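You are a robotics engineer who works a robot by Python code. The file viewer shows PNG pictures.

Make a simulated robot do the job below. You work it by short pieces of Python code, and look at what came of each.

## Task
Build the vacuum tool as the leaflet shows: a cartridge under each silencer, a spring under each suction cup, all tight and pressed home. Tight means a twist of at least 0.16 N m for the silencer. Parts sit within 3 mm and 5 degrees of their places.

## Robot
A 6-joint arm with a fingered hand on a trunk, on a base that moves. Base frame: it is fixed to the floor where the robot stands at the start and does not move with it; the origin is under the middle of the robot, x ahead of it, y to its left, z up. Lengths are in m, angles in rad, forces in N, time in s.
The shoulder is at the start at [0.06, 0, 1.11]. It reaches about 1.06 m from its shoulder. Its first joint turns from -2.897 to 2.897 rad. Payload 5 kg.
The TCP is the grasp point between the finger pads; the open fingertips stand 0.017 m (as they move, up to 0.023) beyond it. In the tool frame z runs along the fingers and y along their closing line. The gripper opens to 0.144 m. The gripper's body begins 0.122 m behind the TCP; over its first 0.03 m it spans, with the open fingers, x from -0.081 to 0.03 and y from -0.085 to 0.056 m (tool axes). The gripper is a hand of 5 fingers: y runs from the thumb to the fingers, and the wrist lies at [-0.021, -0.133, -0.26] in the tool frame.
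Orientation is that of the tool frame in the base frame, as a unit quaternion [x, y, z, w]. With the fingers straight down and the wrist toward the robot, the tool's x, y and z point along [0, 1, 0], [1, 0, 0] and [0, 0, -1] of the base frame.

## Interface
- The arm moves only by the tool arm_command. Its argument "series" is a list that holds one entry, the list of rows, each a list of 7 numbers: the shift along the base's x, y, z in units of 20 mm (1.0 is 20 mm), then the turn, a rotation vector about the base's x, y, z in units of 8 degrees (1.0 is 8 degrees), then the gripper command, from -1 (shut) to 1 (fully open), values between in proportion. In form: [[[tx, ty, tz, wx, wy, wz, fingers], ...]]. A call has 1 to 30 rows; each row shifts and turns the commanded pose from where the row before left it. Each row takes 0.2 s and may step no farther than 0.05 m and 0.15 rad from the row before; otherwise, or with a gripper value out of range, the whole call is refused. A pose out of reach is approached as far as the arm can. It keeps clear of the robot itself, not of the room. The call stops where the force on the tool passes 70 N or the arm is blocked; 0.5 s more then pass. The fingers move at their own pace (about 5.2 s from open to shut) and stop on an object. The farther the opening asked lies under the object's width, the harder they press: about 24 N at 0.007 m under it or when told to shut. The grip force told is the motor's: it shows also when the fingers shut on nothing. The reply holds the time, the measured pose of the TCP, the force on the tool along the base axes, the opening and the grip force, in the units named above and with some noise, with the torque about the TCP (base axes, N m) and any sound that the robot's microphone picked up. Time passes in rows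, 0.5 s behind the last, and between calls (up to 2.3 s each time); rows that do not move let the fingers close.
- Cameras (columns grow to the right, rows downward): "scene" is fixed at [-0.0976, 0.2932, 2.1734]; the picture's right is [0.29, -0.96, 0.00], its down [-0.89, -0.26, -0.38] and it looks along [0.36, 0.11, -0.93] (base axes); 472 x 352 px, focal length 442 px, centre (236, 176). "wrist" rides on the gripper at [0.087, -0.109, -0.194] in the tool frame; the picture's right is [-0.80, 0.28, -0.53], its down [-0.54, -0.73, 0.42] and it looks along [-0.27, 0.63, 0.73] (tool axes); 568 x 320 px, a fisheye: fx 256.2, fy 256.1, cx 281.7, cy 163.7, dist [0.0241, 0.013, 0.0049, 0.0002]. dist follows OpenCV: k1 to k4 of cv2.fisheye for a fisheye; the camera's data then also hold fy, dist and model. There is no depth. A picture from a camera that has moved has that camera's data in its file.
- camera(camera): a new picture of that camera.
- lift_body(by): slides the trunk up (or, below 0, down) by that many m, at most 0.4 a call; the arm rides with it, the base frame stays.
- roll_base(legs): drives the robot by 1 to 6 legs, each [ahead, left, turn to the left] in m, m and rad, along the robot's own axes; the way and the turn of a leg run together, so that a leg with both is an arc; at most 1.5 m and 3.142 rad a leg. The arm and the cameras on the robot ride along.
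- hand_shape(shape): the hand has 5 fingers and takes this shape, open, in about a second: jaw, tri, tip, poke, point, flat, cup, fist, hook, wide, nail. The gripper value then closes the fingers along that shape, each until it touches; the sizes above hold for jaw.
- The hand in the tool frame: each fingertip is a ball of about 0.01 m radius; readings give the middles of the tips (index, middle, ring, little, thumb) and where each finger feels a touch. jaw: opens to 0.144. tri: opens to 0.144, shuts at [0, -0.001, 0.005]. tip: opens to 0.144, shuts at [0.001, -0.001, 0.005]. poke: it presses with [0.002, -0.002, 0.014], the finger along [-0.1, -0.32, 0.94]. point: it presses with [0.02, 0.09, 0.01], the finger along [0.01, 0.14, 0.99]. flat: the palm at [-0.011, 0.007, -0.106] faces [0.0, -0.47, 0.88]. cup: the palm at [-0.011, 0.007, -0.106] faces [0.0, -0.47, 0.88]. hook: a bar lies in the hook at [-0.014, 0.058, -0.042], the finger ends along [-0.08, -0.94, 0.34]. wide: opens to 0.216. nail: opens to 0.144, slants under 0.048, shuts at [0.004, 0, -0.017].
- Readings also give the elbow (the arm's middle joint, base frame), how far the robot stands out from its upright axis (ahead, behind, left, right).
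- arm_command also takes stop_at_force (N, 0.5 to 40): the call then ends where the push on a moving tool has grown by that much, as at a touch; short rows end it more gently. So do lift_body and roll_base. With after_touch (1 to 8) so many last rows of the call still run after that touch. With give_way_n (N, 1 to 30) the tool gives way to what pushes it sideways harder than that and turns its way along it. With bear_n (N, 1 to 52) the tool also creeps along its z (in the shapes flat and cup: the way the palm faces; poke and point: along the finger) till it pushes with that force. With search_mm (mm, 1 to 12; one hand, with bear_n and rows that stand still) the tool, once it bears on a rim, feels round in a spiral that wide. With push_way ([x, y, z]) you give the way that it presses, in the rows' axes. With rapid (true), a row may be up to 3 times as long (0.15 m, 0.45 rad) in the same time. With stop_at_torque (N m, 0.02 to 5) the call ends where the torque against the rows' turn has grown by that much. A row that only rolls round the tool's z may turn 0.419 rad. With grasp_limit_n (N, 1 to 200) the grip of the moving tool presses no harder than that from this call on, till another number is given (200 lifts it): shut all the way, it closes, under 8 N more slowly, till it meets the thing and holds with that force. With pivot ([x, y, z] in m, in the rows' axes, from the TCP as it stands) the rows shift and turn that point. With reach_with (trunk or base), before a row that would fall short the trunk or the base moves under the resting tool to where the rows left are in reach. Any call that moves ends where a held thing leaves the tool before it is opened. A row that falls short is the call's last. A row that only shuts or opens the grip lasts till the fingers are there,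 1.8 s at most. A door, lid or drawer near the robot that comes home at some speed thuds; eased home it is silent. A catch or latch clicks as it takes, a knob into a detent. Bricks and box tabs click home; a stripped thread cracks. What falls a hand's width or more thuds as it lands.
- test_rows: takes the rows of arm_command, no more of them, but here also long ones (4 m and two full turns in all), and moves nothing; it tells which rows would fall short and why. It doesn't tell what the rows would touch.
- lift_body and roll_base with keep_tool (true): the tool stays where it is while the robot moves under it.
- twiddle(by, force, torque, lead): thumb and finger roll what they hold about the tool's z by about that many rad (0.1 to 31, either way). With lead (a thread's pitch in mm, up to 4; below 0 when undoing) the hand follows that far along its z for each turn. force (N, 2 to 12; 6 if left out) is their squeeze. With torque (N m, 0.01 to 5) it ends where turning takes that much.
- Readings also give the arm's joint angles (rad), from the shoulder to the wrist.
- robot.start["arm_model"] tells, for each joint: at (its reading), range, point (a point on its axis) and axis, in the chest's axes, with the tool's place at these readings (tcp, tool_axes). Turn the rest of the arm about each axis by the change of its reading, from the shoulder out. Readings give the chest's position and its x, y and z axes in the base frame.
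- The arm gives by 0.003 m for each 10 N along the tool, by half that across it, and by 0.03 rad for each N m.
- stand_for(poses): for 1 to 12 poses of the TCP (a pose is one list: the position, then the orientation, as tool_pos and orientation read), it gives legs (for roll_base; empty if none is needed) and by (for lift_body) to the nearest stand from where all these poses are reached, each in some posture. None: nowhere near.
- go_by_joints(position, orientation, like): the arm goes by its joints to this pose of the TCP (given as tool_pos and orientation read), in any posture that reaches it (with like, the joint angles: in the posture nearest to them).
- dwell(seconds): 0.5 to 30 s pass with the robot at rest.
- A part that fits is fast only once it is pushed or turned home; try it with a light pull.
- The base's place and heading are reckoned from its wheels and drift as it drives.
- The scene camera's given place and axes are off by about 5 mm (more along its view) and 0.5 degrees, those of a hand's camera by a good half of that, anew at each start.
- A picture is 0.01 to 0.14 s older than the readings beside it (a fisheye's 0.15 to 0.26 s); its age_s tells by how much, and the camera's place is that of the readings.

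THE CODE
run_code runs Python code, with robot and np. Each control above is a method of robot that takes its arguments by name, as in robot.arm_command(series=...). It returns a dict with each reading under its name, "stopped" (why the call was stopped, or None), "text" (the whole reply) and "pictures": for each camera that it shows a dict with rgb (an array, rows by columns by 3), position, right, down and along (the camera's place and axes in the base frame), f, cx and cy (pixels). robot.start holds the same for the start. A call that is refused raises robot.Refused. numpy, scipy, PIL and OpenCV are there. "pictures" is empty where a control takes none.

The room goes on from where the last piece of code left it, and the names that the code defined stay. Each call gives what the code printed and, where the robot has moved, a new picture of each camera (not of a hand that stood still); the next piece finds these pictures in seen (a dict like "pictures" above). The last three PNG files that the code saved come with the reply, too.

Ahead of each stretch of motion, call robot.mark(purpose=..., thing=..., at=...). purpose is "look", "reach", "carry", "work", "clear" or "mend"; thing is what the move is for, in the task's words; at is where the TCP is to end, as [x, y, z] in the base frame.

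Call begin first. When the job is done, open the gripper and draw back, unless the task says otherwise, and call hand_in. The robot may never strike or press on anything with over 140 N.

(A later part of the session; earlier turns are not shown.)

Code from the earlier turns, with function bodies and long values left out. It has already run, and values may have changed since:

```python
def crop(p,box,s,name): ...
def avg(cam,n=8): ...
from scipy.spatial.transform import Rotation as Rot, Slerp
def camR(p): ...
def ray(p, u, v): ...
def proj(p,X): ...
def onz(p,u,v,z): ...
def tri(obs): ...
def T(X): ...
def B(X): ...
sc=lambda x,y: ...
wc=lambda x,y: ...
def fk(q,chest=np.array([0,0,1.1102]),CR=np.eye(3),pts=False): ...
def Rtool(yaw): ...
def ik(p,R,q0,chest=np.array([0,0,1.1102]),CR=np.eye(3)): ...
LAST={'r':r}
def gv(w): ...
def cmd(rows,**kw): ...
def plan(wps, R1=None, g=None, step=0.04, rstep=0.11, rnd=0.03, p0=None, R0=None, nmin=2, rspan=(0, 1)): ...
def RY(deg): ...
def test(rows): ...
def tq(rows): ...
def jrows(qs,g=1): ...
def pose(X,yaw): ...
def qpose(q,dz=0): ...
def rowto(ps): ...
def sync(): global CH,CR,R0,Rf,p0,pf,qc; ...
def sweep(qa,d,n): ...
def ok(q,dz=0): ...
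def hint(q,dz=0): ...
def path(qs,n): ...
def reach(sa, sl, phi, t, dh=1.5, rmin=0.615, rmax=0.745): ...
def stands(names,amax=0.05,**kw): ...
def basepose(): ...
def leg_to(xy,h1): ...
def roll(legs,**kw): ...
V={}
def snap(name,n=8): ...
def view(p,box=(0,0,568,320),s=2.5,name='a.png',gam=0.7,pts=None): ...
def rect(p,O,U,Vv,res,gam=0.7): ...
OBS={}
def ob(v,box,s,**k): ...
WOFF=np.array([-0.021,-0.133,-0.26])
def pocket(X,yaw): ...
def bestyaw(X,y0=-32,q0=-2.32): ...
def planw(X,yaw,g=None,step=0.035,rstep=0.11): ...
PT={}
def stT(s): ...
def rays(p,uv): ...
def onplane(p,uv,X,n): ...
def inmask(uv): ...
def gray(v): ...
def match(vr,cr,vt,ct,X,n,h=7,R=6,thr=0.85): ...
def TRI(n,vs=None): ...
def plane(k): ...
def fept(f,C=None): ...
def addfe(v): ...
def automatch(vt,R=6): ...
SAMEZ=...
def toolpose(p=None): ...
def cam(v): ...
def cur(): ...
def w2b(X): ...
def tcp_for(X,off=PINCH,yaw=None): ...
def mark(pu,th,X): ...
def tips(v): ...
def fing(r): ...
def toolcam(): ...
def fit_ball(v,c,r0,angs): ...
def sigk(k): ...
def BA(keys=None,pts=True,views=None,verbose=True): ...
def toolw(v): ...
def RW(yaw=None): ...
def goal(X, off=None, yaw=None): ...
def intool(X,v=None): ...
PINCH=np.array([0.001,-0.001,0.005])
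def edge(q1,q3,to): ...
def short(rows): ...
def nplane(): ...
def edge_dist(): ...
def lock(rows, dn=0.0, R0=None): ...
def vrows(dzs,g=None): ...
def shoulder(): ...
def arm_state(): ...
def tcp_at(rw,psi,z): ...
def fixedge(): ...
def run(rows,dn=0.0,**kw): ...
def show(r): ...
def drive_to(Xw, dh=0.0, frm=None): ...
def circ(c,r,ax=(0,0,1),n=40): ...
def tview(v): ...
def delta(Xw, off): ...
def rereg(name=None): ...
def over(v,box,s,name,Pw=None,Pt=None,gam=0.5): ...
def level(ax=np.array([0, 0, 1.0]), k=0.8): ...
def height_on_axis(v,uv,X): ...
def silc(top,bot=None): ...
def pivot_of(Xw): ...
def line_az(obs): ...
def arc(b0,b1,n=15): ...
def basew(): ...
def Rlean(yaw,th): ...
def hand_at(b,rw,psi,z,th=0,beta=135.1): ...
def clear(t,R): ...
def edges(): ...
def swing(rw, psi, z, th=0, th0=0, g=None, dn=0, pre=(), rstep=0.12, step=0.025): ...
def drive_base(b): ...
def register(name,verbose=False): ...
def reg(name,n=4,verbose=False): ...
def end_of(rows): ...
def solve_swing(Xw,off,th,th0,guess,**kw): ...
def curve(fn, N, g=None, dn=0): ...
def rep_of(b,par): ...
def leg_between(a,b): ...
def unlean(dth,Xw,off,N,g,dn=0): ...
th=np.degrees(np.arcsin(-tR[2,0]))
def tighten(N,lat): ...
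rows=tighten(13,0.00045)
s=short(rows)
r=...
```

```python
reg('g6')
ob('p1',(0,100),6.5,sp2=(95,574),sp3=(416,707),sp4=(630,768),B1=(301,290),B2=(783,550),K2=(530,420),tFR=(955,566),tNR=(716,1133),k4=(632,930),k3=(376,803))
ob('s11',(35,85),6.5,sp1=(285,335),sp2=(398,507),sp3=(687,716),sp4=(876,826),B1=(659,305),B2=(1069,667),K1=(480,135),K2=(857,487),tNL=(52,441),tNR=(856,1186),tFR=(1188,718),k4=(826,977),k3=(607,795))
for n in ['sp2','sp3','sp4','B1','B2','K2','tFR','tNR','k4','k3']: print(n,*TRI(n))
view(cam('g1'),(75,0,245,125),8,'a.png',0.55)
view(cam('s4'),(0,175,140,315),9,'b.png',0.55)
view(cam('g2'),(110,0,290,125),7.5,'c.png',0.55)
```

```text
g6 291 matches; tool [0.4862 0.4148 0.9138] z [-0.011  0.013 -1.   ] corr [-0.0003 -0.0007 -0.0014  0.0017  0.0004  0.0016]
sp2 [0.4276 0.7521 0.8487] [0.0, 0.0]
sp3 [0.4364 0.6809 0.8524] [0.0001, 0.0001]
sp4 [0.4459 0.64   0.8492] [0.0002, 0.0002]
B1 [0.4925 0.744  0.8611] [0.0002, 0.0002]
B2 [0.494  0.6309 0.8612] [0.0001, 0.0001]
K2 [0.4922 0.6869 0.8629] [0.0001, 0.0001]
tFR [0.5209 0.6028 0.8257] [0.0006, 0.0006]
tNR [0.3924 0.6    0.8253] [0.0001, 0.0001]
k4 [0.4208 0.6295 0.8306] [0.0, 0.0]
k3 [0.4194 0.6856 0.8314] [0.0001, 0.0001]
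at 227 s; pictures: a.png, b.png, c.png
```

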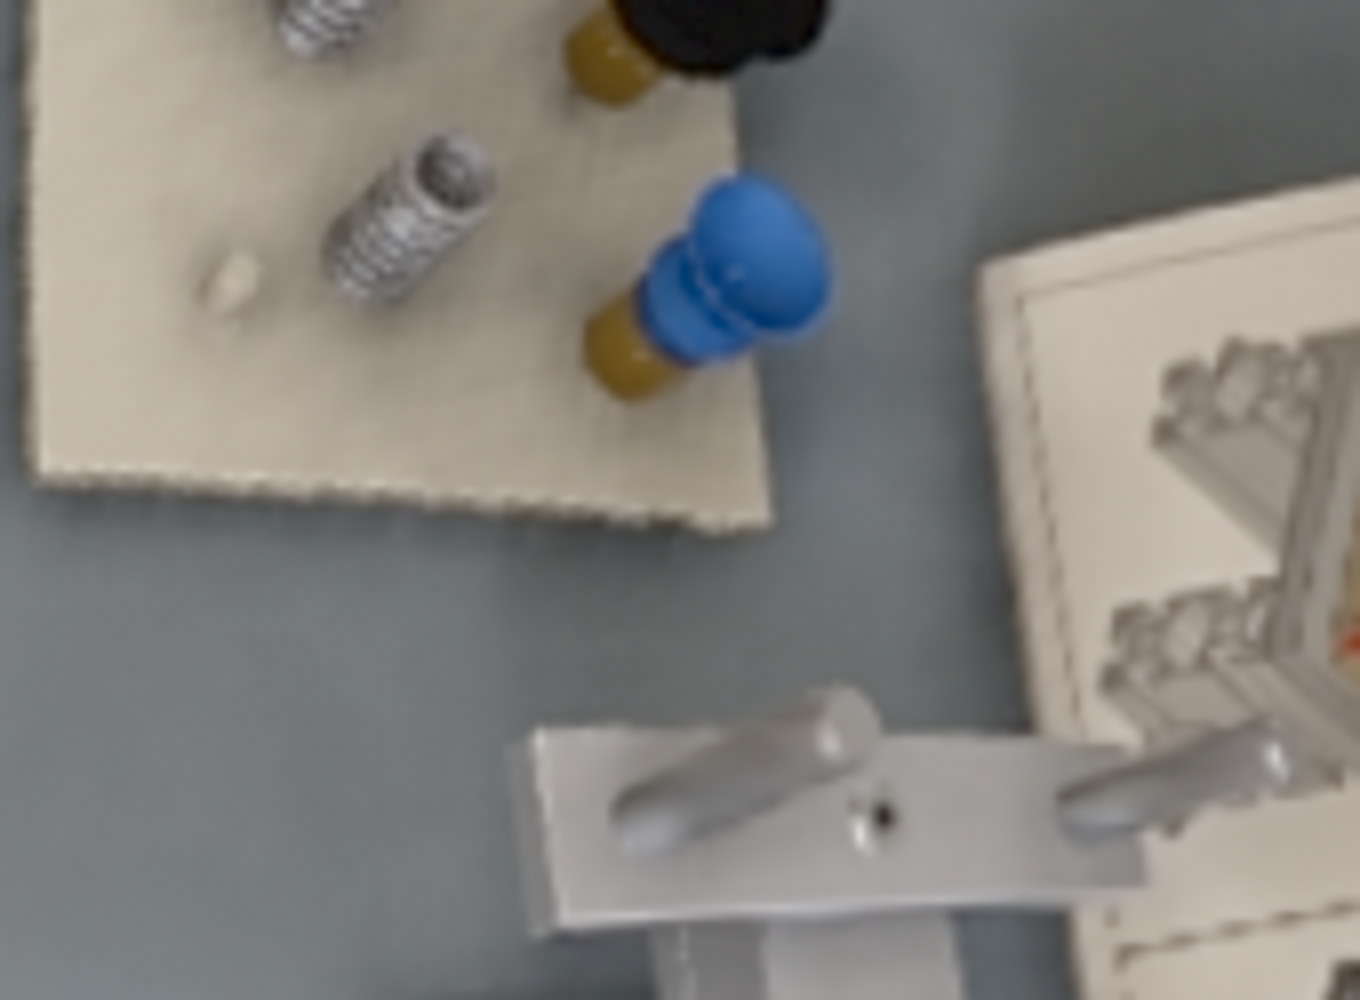

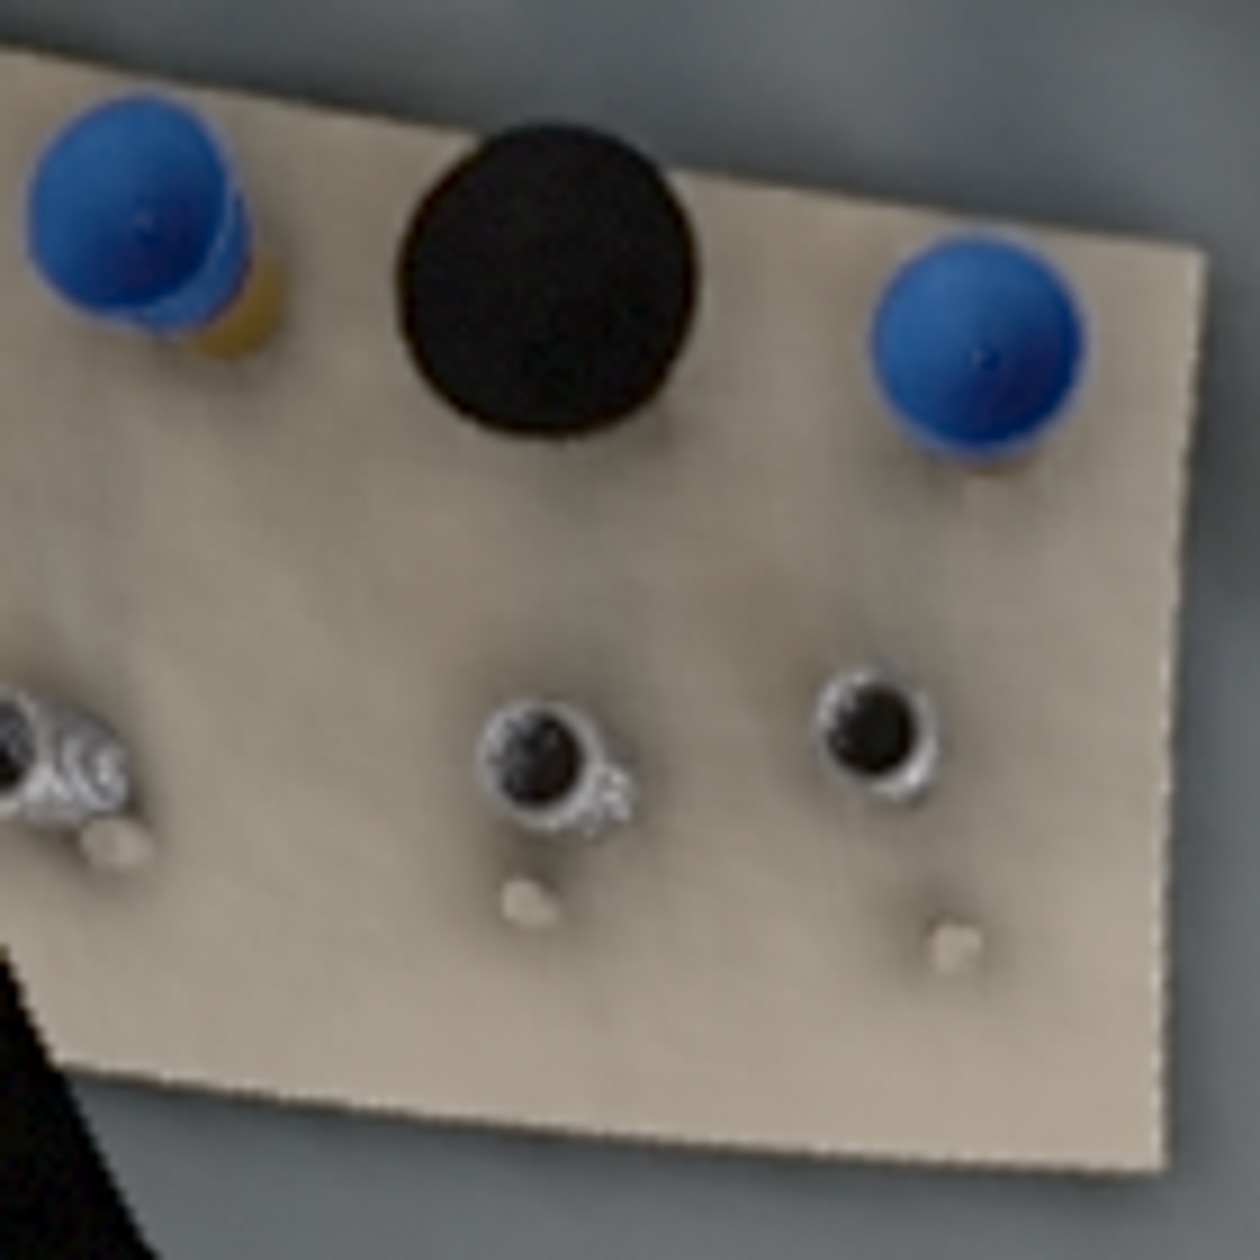

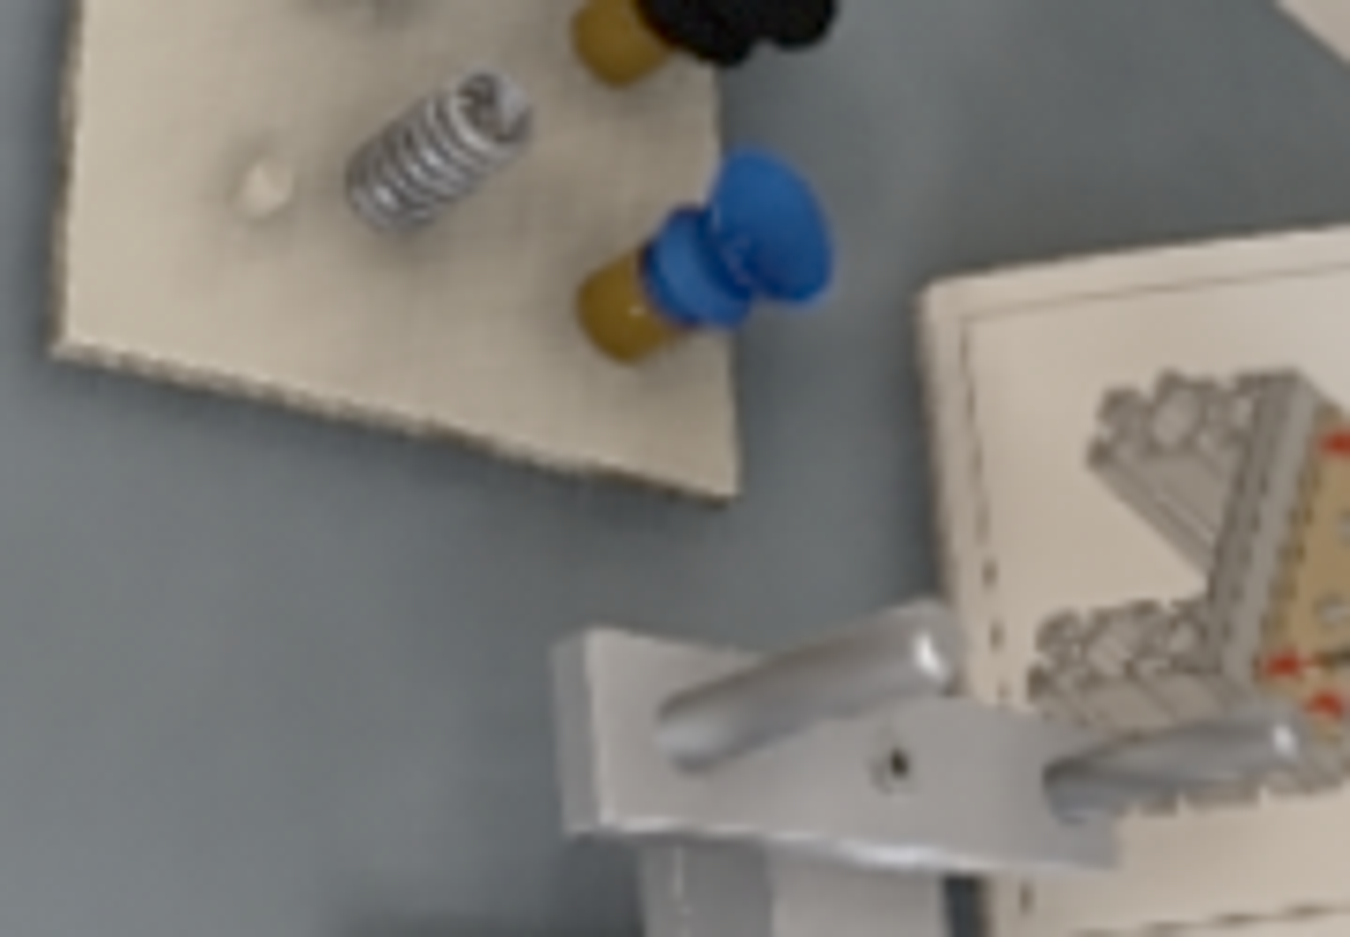

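```python
ob('g1',(75,0),8,sp4=(452,172),B2=(761,254),tFR=(773,523),tNR=(33,477),sL=(880,817),NL=(850,724),cL4=(533,729))
ob('s4',(0,175),9,sp4=(870,728),sp3=(540,760),B2=(978,343),K2=(548,279),B1=(129,205),tFR=(1206,249),tNR=(1165,1172),k4=(956,945),k3=(526,901))
ob('g2',(110,0),7.5,sp4=(495,106),B2=(773,225),tFR=(739,495),sL=(896,763),cL4=(590,629))
SAMEZ+= [['sp2','sp3','sp4'],['tFR','tNR'],['B1','B2'],['FL','NL','FR','NR']]
MAPV=['S','t1','t2','c1','c10','p1','s4','s11','g1','g2']
old=PT['portL'].copy()
print(BA(views=MAPV,keys=['pl',1,3,7,10]+['v_'+v for v in MAPV[1:] if v not in ('c10',)]))
print(old,PT['portL'])
PT['sp1']=onz(cam('s11'),*OBS[('s11','sp1')],PT['sp2'][2]);PT['K1']=onz(cam('s11'),*OBS[('s11','K1')],PT['K2'][2])
for n in ['sp1','sp2','sp3','sp4','K1','B1','K2','B2','tFR','FL','NL','FR','NR','sL','sR','cL4']: print(n,PT[n])
def postm(n): 
    X=PT[n];rr=.004 if n[1]=='L' else .003;return [circ(X,rr,n=20),circ(np.r_[X[:2],PT['cL4'][2]],rr,n=20)]
def sprm(n): return [circ(PT[n],.008,n=24),circ(np.r_[PT[n][:2],PT['tFR'][2]],.008,n=24)]
ALL=np.vstack(sum([postm(n) for n in ('FL','NL','FR','NR')]+[sprm('sp%d'%i) for i in (1,2,3,4)],[]))
view(cam('g2'),(140,0,290,125),9,'a.png',0.55,pts=ALL);view(cam('s5'),(165,165,245,300),9,'b.png',0.55,pts=ALL);view(cam('c2'),(80,175,140,250),12,'c.png',0.55,pts=ALL)
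```

```text
S  man 27 rms 0.21[('cL3', [-0.7, 0.4])]
t1  man 30 rms 0.22[('sil1', [0.7, -0.0])] auto 239 med 0.05
t2  man 19 rms 0.12[] auto 31 med 0.07
c1  man 19 rms 0.22[('L1BR', [-0.6, 0.7]), ('L2BL', [-0.7, 0.2])] auto 83 med 0.05
c10  man 16 rms 0.12[] auto 131 med 0.05
p1  man 21 rms 0.26[('NL', [-1.1, -0.2]), ('tFR', [-0.2, -0.7])] auto 44 med 0.05
s4  man 9 rms 0.19[('tNR', [0.6, 0.1])] auto 166 med 0.06
s11  man 10 rms 0.13[] auto 26 med 0.06
g1  man 10 rms 0.15[] auto 95 med 0.07
g2  man 5 rms 0.22[] auto 45 med 0.07
pl [ 0.6347 -0.0276  0.5757  0.6325 -0.0159  0.577 ] +- [0.0004 0.0012 0.0015 0.0004 0.0005 0.0007]
1 [-0.0079  0.005   0.0077] +- [0.0009 0.0009 0.002 ]
3 [-0.002  -0.0011 -0.0007] +- [0.0009 0.0009 0.0021]
7 [-0.0065  0.0081  0.0037] +- [0.0007 0.0007 0.0015]
10 [0.0012 0.0064 0.0038] +- [0.0006 0.0007 0.0016]
v_t1 [-0.      0.      0.0001  0.0006  0.0024  0.    ]
v_t2 [0.0003 0.0014 0.0003 0.0002 0.0026 0.003 ]
v_c1 [-0.0001 -0.0011  0.0002  0.0009 -0.     -0.0005]
v_p1 [-0.     -0.      0.      0.0028 -0.0005 -0.    ]
v_s4 [-0.0001  0.0008 -0.0009 -0.0048 -0.0009  0.0008]
v_s11 [ 0.0001 -0.0008 -0.0012 -0.0013  0.0007 -0.0011]
v_g1 [ 0.0002 -0.0001 -0.0001  0.0023 -0.0007 -0.0008]
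v_g2 [-0.0002  0.0002  0.0002  0.0022 -0.0011  0.0008]
491.3939447542052
[0.4843 0.4754 0.8906] [0.4843 0.4754 0.8906]
sp1 [0.4339 0.7945 0.8529]
sp2 [0.4268 0.7501 0.8529]
sp3 [0.4362 0.6807 0.8529]
sp4 [0.4451 0.6398 0.8529]
K1 [0.4907 0.7994 0.8633]
B1 [0.4915 0.7431 0.8631]
K2 [0.492  0.6868 0.8633]
B2 [0.4931 0.6309 0.8631]
tFR [0.5215 0.6031 0.8247]
FL [0.5216 0.5342 0.9275]
NL [0.446  0.5332 0.9276]
FR [0.5249 0.3578 0.9275]
NR [0.4482 0.3562 0.9275]
sL [0.4837 0.5341 0.8873]
sR [0.4866 0.3572 0.8875]
cL4 [0.4313 0.5446 0.8866]
at 227 s; pictures: a.png, b.png, c.png
```

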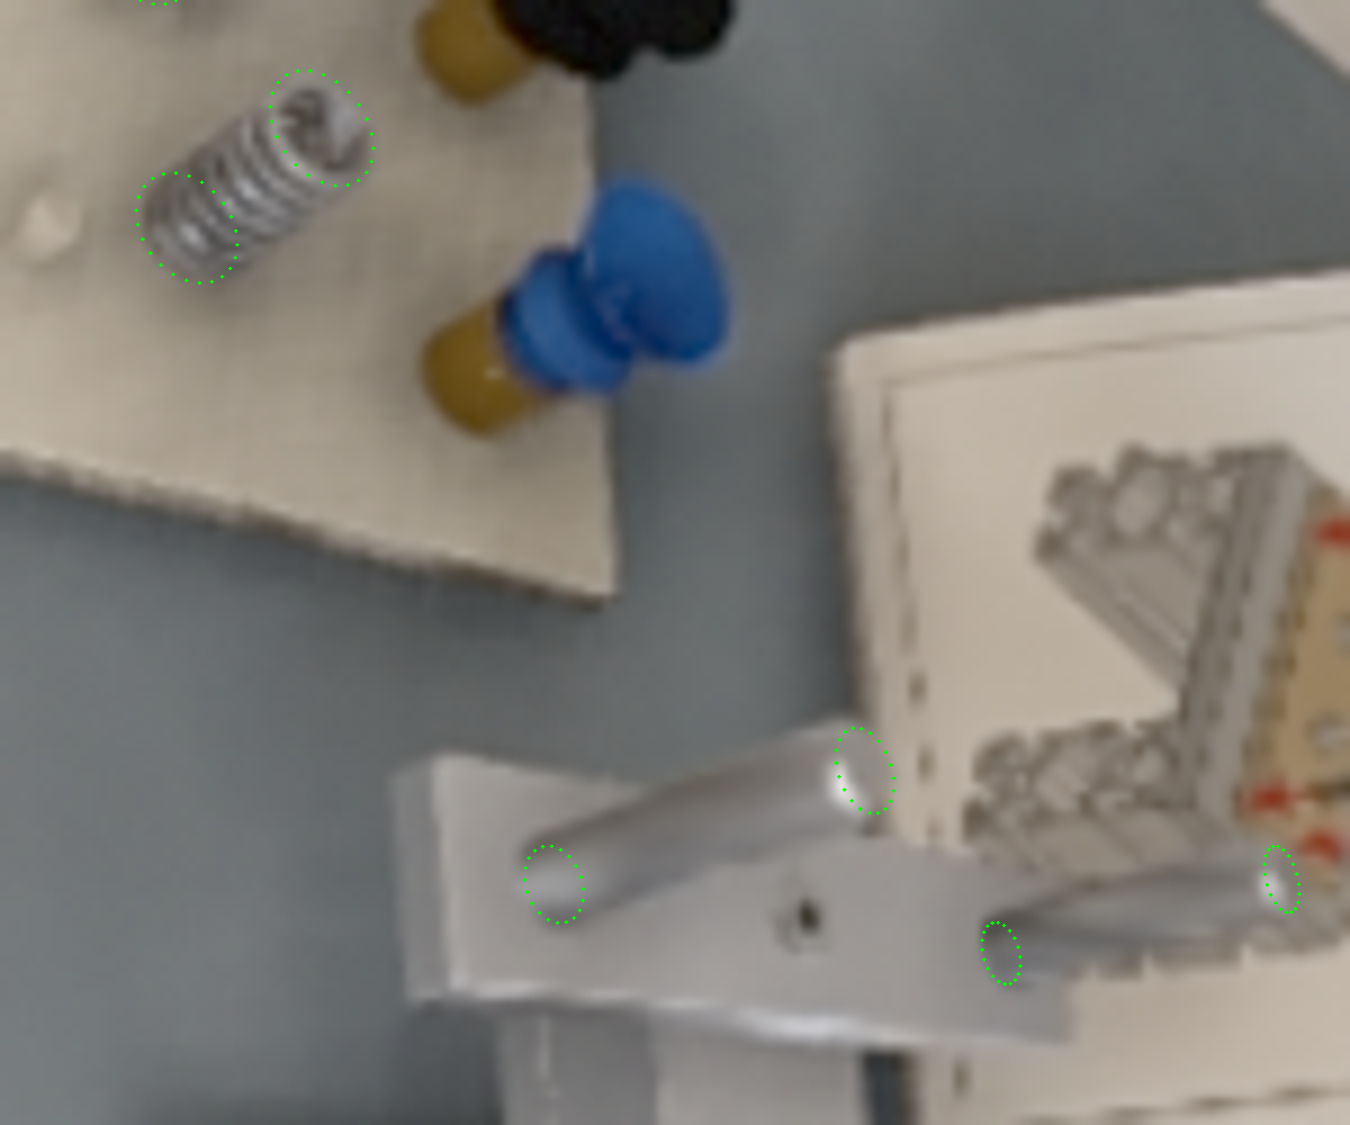

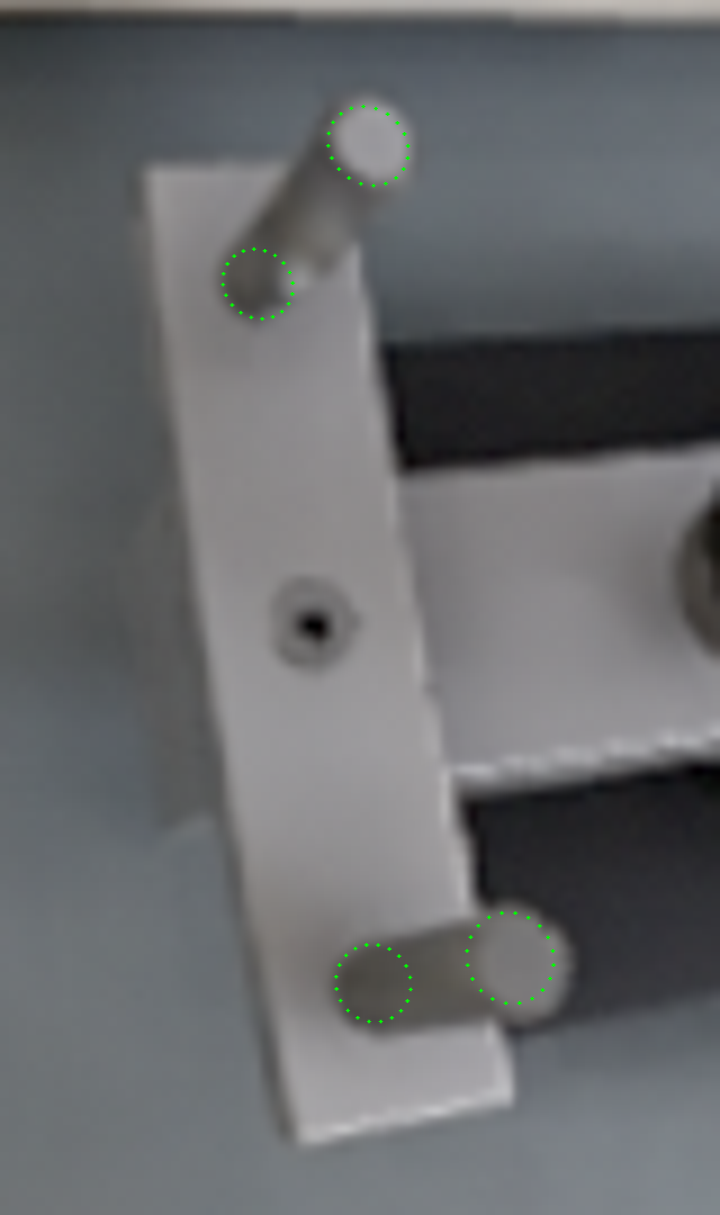

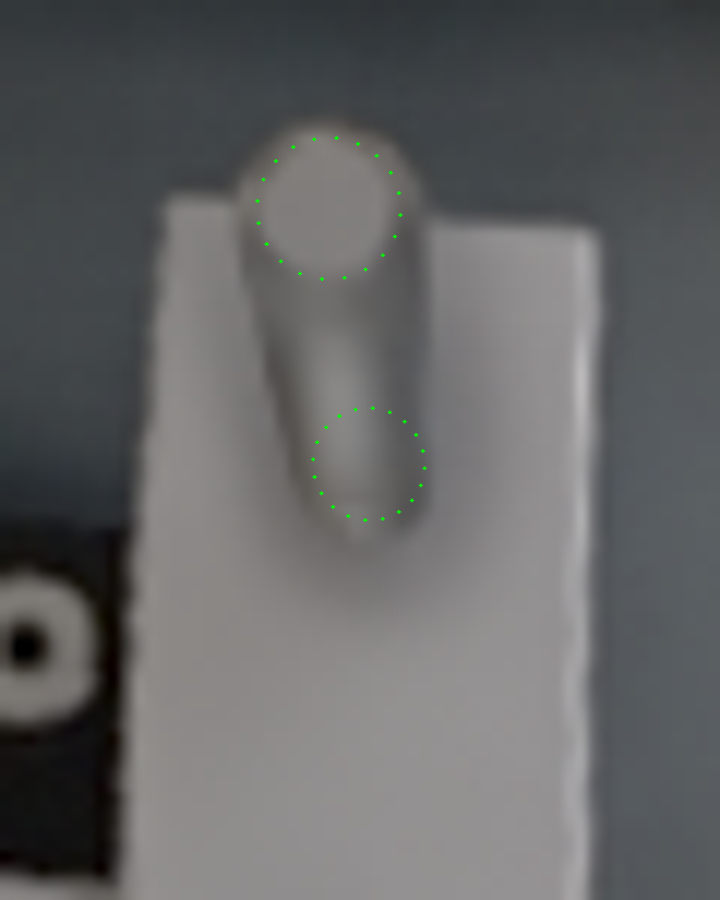

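```python
PT['NL']=np.array([0.4455,0.5330,0.9275]);PT['FL']=np.array([0.5218,0.5342,0.9275]);PT['NR']=np.array([0.4482,0.3563,0.9275])
PT['tNL']=onz(cam('s11'),*OBS[('s11','tNL')],PT['tFR'][2]);addfe('s11');addfe('s5')
AUTOP={'tFR':'s4','tNR':'s4','tNL':'s11','sL':'p1','sR':'c10','pNL':'c10','pNR':'c10'}
def autopts(name,R=4):
    c=cam(name);o=[]
    for n,vr in AUTOP.items():
        m=match(vr,cam(vr),name,c,PT[n],np.array([0,0,1.]),h=6,R=R,thr=0.8)
        if m is not None: OBS[(name,n)]=tuple(m);o.append((n,(m-proj(c,PT[n])).round(1).tolist()))
    return o
def reg(name,n=4,verbose=False):
    snap(name,n);register(name,verbose);o=autopts(name)
    if o: BA(keys=['v_'+name],pts=False,views=[name],verbose=verbose);print('   +',o,toolw(name)[0])
    return toolw(name)
def fixedge():
    E=edges();print('edges',E);t=min(0.0019,E.sum()/2);return 0.0 if abs(E[0]-t)<0.0006 else t-E[0]
def lift(z,rw=None,psi=None,g=None,pre=(),N=None,up=0.035,ax=np.array([0,0,1.]),lev=0.7):
    # rise first, then bend over into the swing; level the hand on the way
    g=LAST['g'] if g is None else g;r0,ps0=arm_state();rw=r0 if rw is None else rw;psi=ps0 if psi is None else psi
    p,R=cur();n=nplane();u=np.array([n[1],-n[0],0]);p=p+[0,0,sum(pre)];w0=p+R@WOFF;dz=z-p[2];dn=fixedge();lv=Rot.from_matrix(level(ax,lev)@R.T).as_rotvec()
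    if np.linalg.norm(lv)<0.003: lv*=0
    Lh=np.hypot(np.radians(psi-ps0)*0.17,rw-r0);up=min(up,dz*.8);Lt=up+np.hypot(Lh,dz-up);s0=up/Lt;N=N or int(np.ceil(Lt/0.018))+2
    def at(s):
        k=np.clip((s-s0*.8)/(1-s0*.8),0,1);k=k*k/(k+.15)*1.15
        Rs=Rot.from_euler('z',(psi-ps0)*k,degrees=True).as_matrix()@Rot.from_rotvec(lv*k).as_matrix()@R
        X=w0+u*(rw-r0)*k+n*dn*min(1,(4*s if dn>0 else 3*k))-Rs@WOFF;X[2]=p[2]+dz*(1-(1-s)**max(1,Lt/dz));return X,Rs
    w=np.array([min(1,(i+.7)/2.7,(N-i-.3)/2.7) for i in range(N)]);Q=[at(s) for s in np.minimum(1,np.r_[0,np.cumsum(w)]/w.sum())]
    rows=vrows(pre,g)+[list((b[0]-a[0])/.02)+list(Rot.from_matrix(b[1]@a[1].T).as_rotvec()/np.radians(8))+[g] for a,b in zip(Q[:-1],Q[1:])]
    s=short(rows)
    if isinstance(s,tuple): raise RuntimeError(str(s))
    r=cmd(rows);print('   idx',r['fingertips'][0],'thumb',r['fingertips'][4],'q',r['joint angles']);return r
mark('reach','spring',w2b(PT['sp1'])-[0,0,.003])
lift(0.955,0.69,-73,gv(0.044),pre=(0,),up=0.025,lev=0.9)
drive_to(PT['sp1']-[0,0.004,0]);reg('h1');print(intool(PT['sp1']),edges())
view(cam('h1'),(130,130,330,300),6.5,'b.png',0.55,pts=np.vstack([ALL,PT['tNL']]))
```

```text
edges [0.0034 0.0028]
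t 230.2 T [0.462  0.385  0.9552] yawT -29.3 F_T [-0.3  0.5 -0.1] M [-0.01, -0.01, -0.01] w 0.0453 ff 0.1 stop None
   idx [-0.0004, 0.0318, 0.0061] thumb [-0.0004, -0.0339, 0.0039] q [-2.361, 0.902, 0.0, 1.124, -1.061, 1.215, 1.306]
t 232.8 T [0.435  0.7823 0.9548] yawT -29.3 F_T [-1.  -0.3 -0.9] M [0.0, -0.02, 0.01] w 0.0453 ff 0.1 stop None
base T [-0.1904  0.4071] -91.28 q [-2.36, 0.899, 0.0, 1.127, -1.061, 1.216, 1.304]
stand 11 [-0.0008  0.0132  0.0062] 79
h1 82 matches; tool [0.4303 0.7948 0.9549] z [-0.006  0.003 -1.   ] corr [-0.      0.     -0.0007 -0.001   0.0019  0.    ]
   + [('tNL', [-0.8, 1.0])] [0.431  0.7944 0.9545]
[0.0015 0.0032 0.1016] [-0.0001  0.0057]
at 233 s; pictures: scene, wrist, b.png
```

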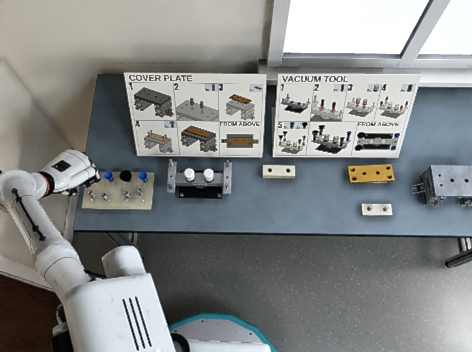

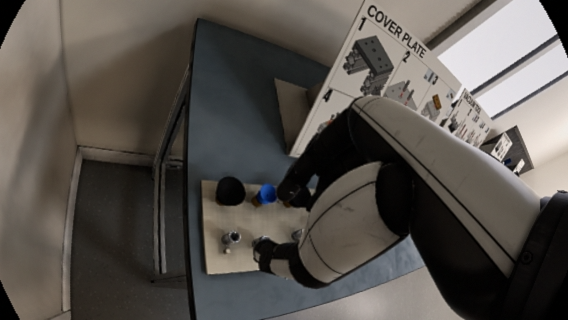

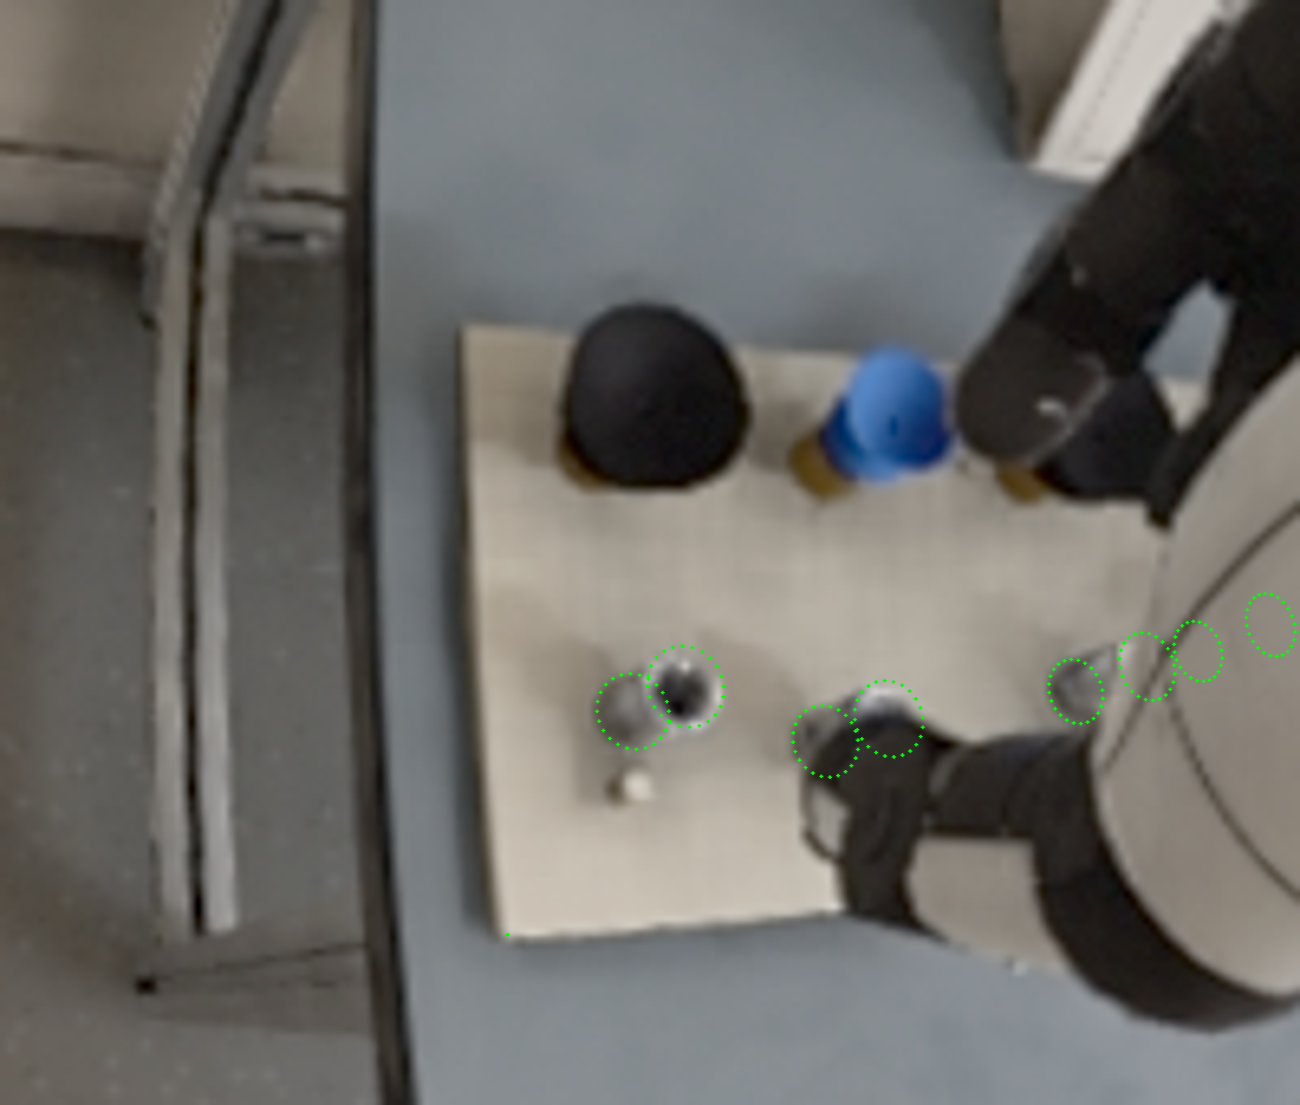

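```python
import time
over('h1',(0,0,568,320),2.5,'a.png',ALL,None)
```

```text
at 233 s; pictures: a.png
```

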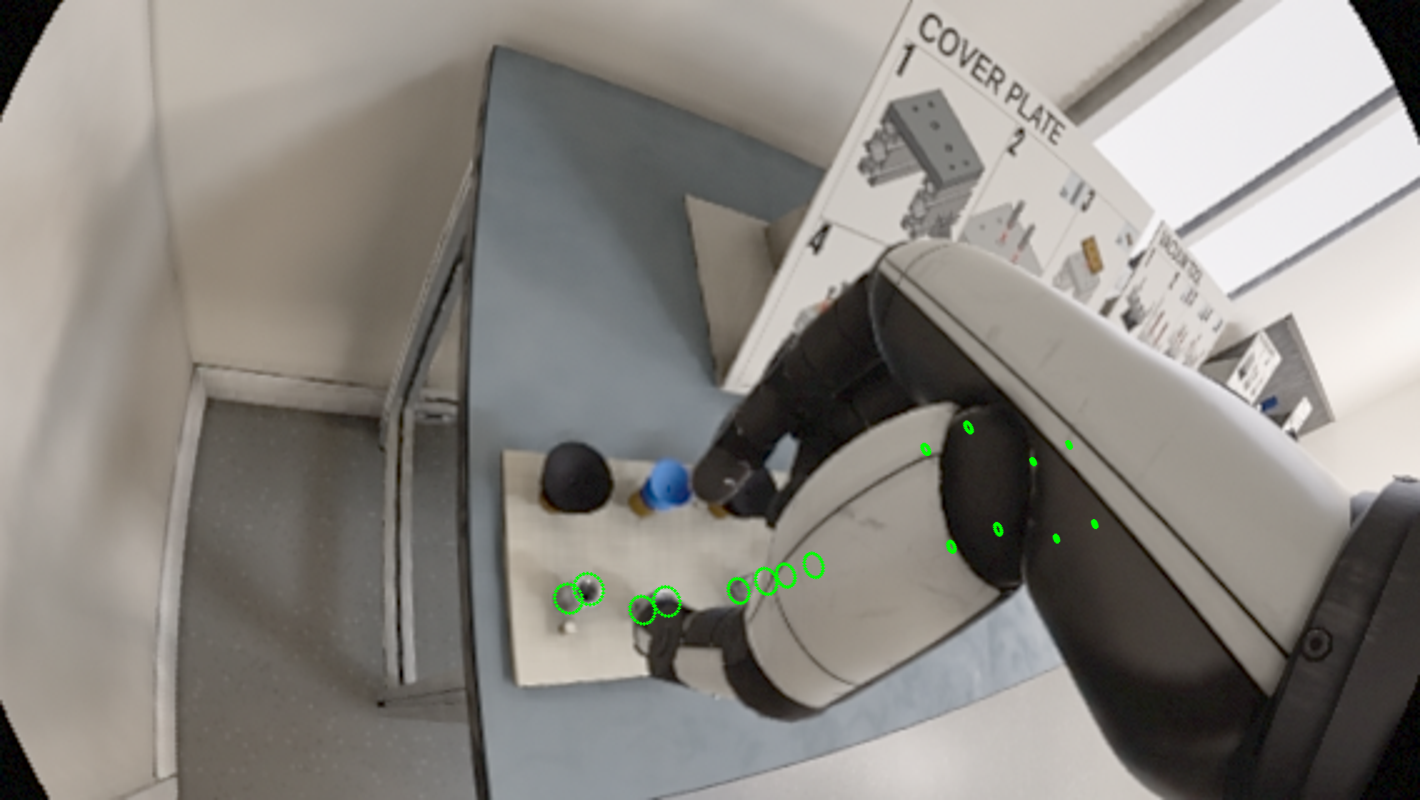

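```python
print(list(V.keys()))
view(cam('h1'),(190,165,330,285),9,'a.png',0.7)
s=robot.camera(camera='scene')['pictures']['scene'];view(s,(0,0,472,352),3,'b.png',0.8)
```

```text
['w0', 't1', 't2', 'c1', 'S', 'c2', 'c3', 'c4', 'c5', 'c6', 'c7', 'c8', 'c9', 'c10', 'p1', 'p2', 'p3', 'p4', 'p5', 'd1', 'd2', 'd3', 'd4', 'e1', 'e2', 'e3', 'e4', 'e5', 's1', 's2', 's3', 's4', 's5', 's6', 's7', 's8', 's9', 's10', 's11', 'f1', 'f2', 'f3', 'f4', 'f5', 'f6', 'g1', 'g2', 'g3', 'g4', 'g5', 'g6', 'h1']
at 233 s; pictures: a.png, b.png
```

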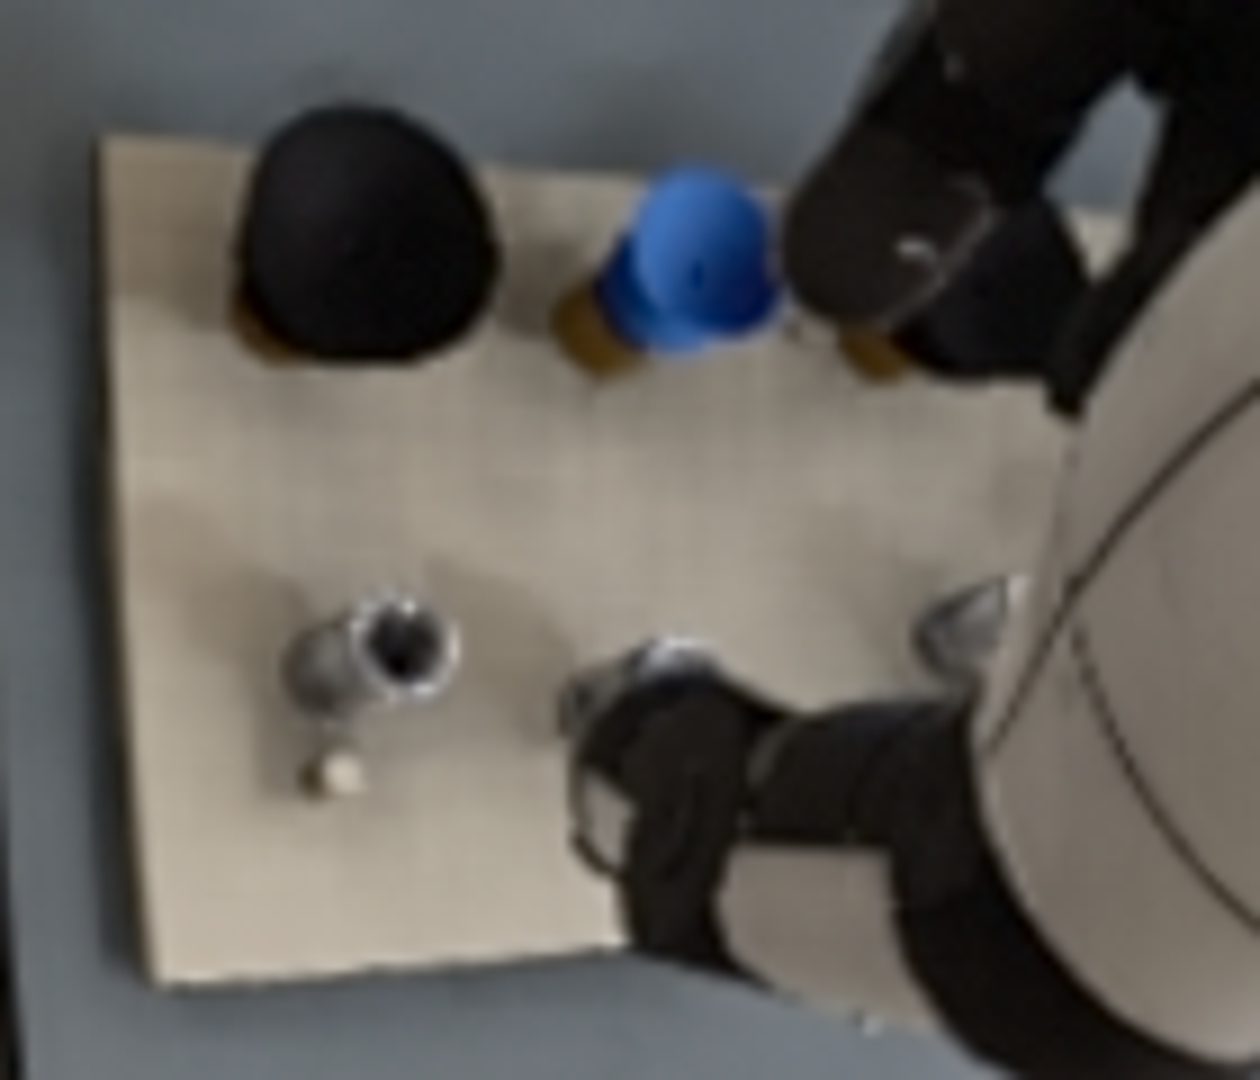

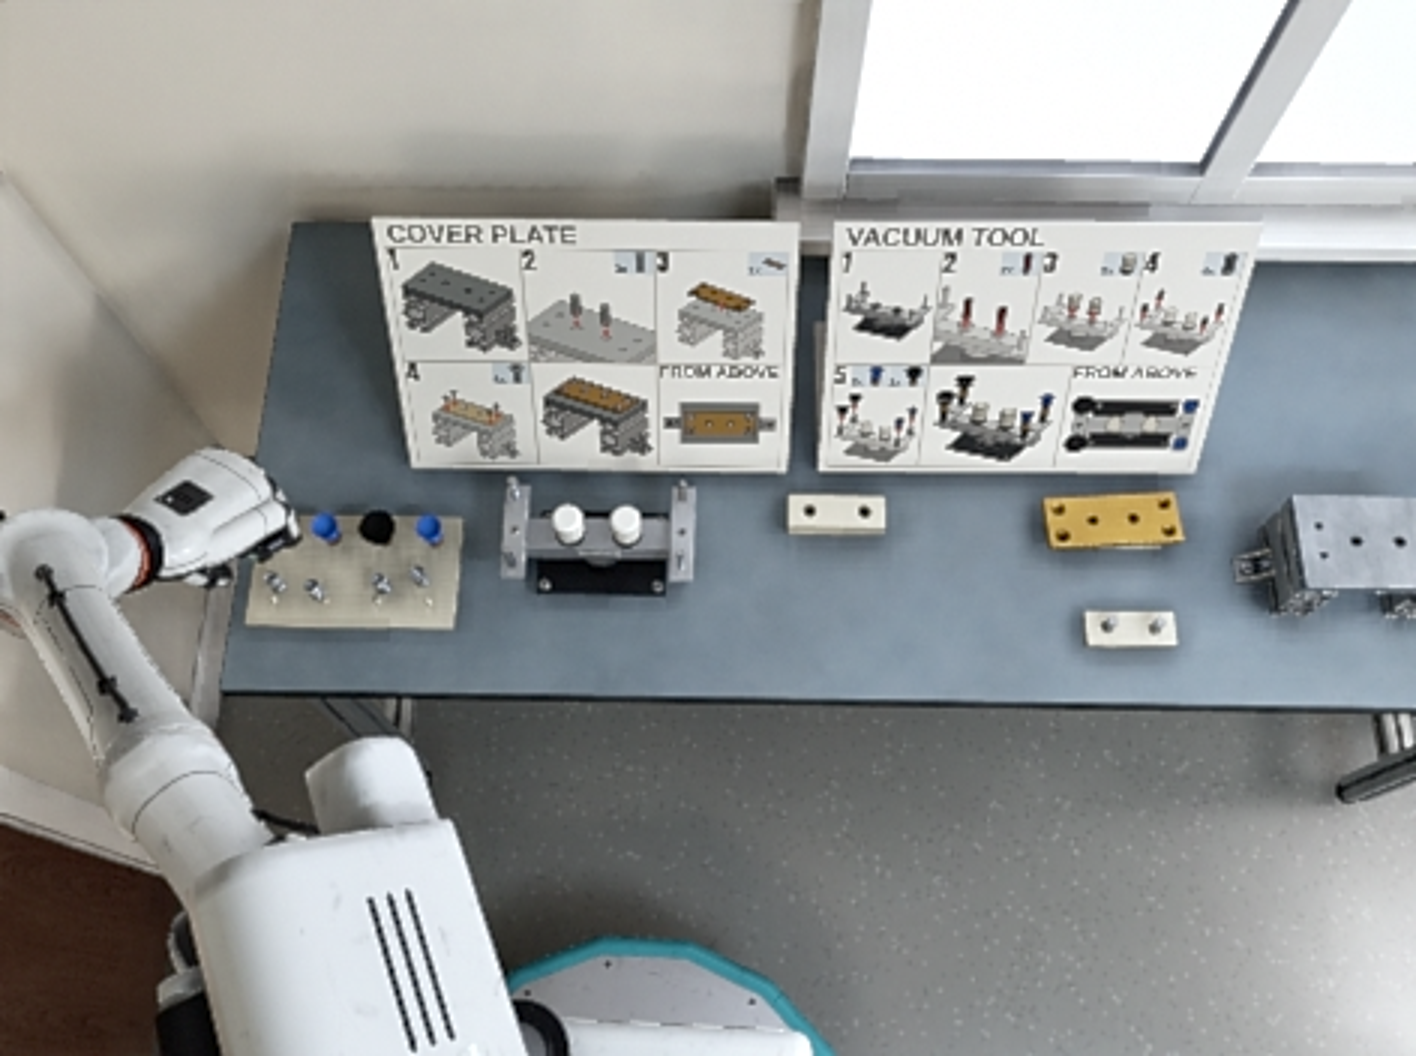

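```python
GS=np.array([0.0015,-0.001,-0.003])
X=cur()[0]+delta(PT['sp1'],GS);mark('reach','spring',X)
r=run(plan([X],None,gv(0.026),step=0.018),fixedge());reg('h2');print(intool(PT['sp1']),r['opening'] if 'opening' in r else '')
over('h2',(200,160,340,280),9,'b.png',ALL,[circ(PINCH,0.0075)])
```

```text
edges [-0.0001  0.0057]
t 234.8 T [0.4375 0.7818 0.8509] yawT -35.4 F_T [0.2 0.1 0. ] M [0.0, 0.01, 0.02] w 0.0258 ff 0.2 stop None
   idx [0.0011, 0.0228, 0.0063] thumb [0.0008, -0.0243, 0.004] q [-2.365, 1.103, 0.0, 1.028, -1.094, 1.204, 1.477]
h2 269 matches; tool [0.4336 0.7917 0.8491] z [-0.004  0.001 -1.   ] corr [ 0.0001 -0.0022 -0.0013  0.0022  0.0029 -0.0026]
[ 0.0025 -0.0014 -0.0038]
at 235 s; pictures: scene, wrist, b.png
```

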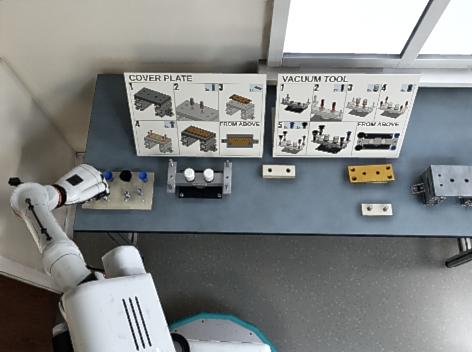

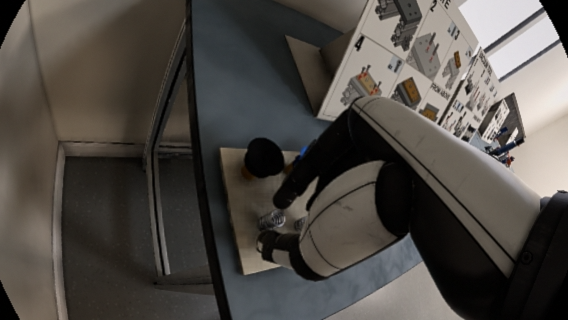

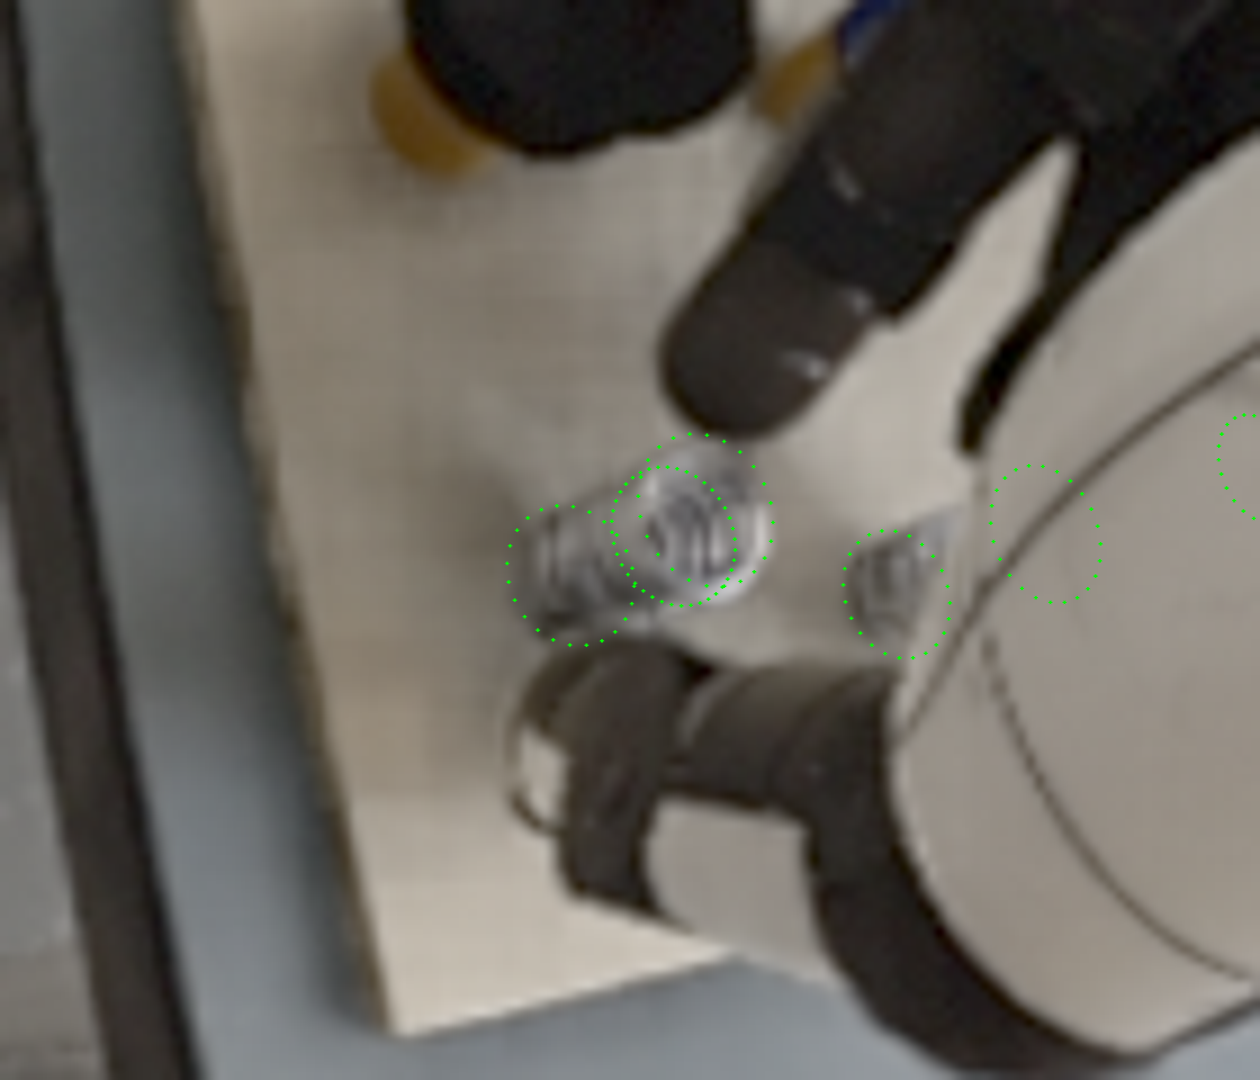

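```python
r=cmd(vrows([0],gv(0.009)),grasp_limit_n=6);fing(r);print(r['text'][-700:])
reg('h3');print(intool(PT['sp1']))
over('h3',(200,160,340,280),9,'b.png',ALL,None)
```

```text
t 236.1 T [0.4379 0.7819 0.8506] yawT -35.4 F_T [0.3 0.3 0.6] M [0.03, 0.02, 0.01] w 0.0103 ff 4.6 stop None
   | mean force: [-0.09, 0.29, 0.12]
   | touch: [[0.003, 0.007, 0.0059], -, -, -, [0.002, -0.0085, 0.0043]]
   idx [0.0014, 0.0144, 0.0057] thumb [-0.0003, -0.0186, 0.0044] mid [-0.0115, -0.0055, -0.0743] ring [-0.0347, -0.0097, -0.0851]
t: [0.03, 0.02, 0.01]
width: 0.0103
finger_force: 4.6
shape: tip
fingertips: [[0.0014, 0.0144, 0.0057], [-0.0115, -0.0055, -0.0743], [-0.0347, -0.0097, -0.0851], [-0.052, -0.0102, -0.0939], [-0.0003, -0.0186, 0.0044]]
touch: [[0.003, 0.007, 0.0059], -, -, -, [0.002, -0.0085, 0.0043]]
joint angles: [-2.365, 1.105, 0.0, 1.026, -1.094, 1.204, 1.475]
elbow: [-0.1087, 0.5737, 1.2963]
joints allow a turn about the tool's z of: [0.0, 0.0]
trunk travel left (down, up): [-0.584, 0.006]
robot x, y, heading: [-0.2935, 0.3404, -1.319]
stands out: [0.319, 0.547, 0.677, 0.319]
chest position: [-0.2896, 0.3473, 1.1747]
chest axes: [[0.2486, -0.9686, 0.002], [0.9686, 0.2486, -0.0021], [0.0015, 0.0024, 1.0]]
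h3 269 matches; tool [0.4343 0.792  0.8493] z [-0.003  0.002 -1.   ] corr [ 0.0002 -0.002  -0.0008  0.0026  0.0017 -0.0025]
[ 0.0019 -0.0017 -0.0036]
at 236 s; pictures: scene, wrist, b.png
```

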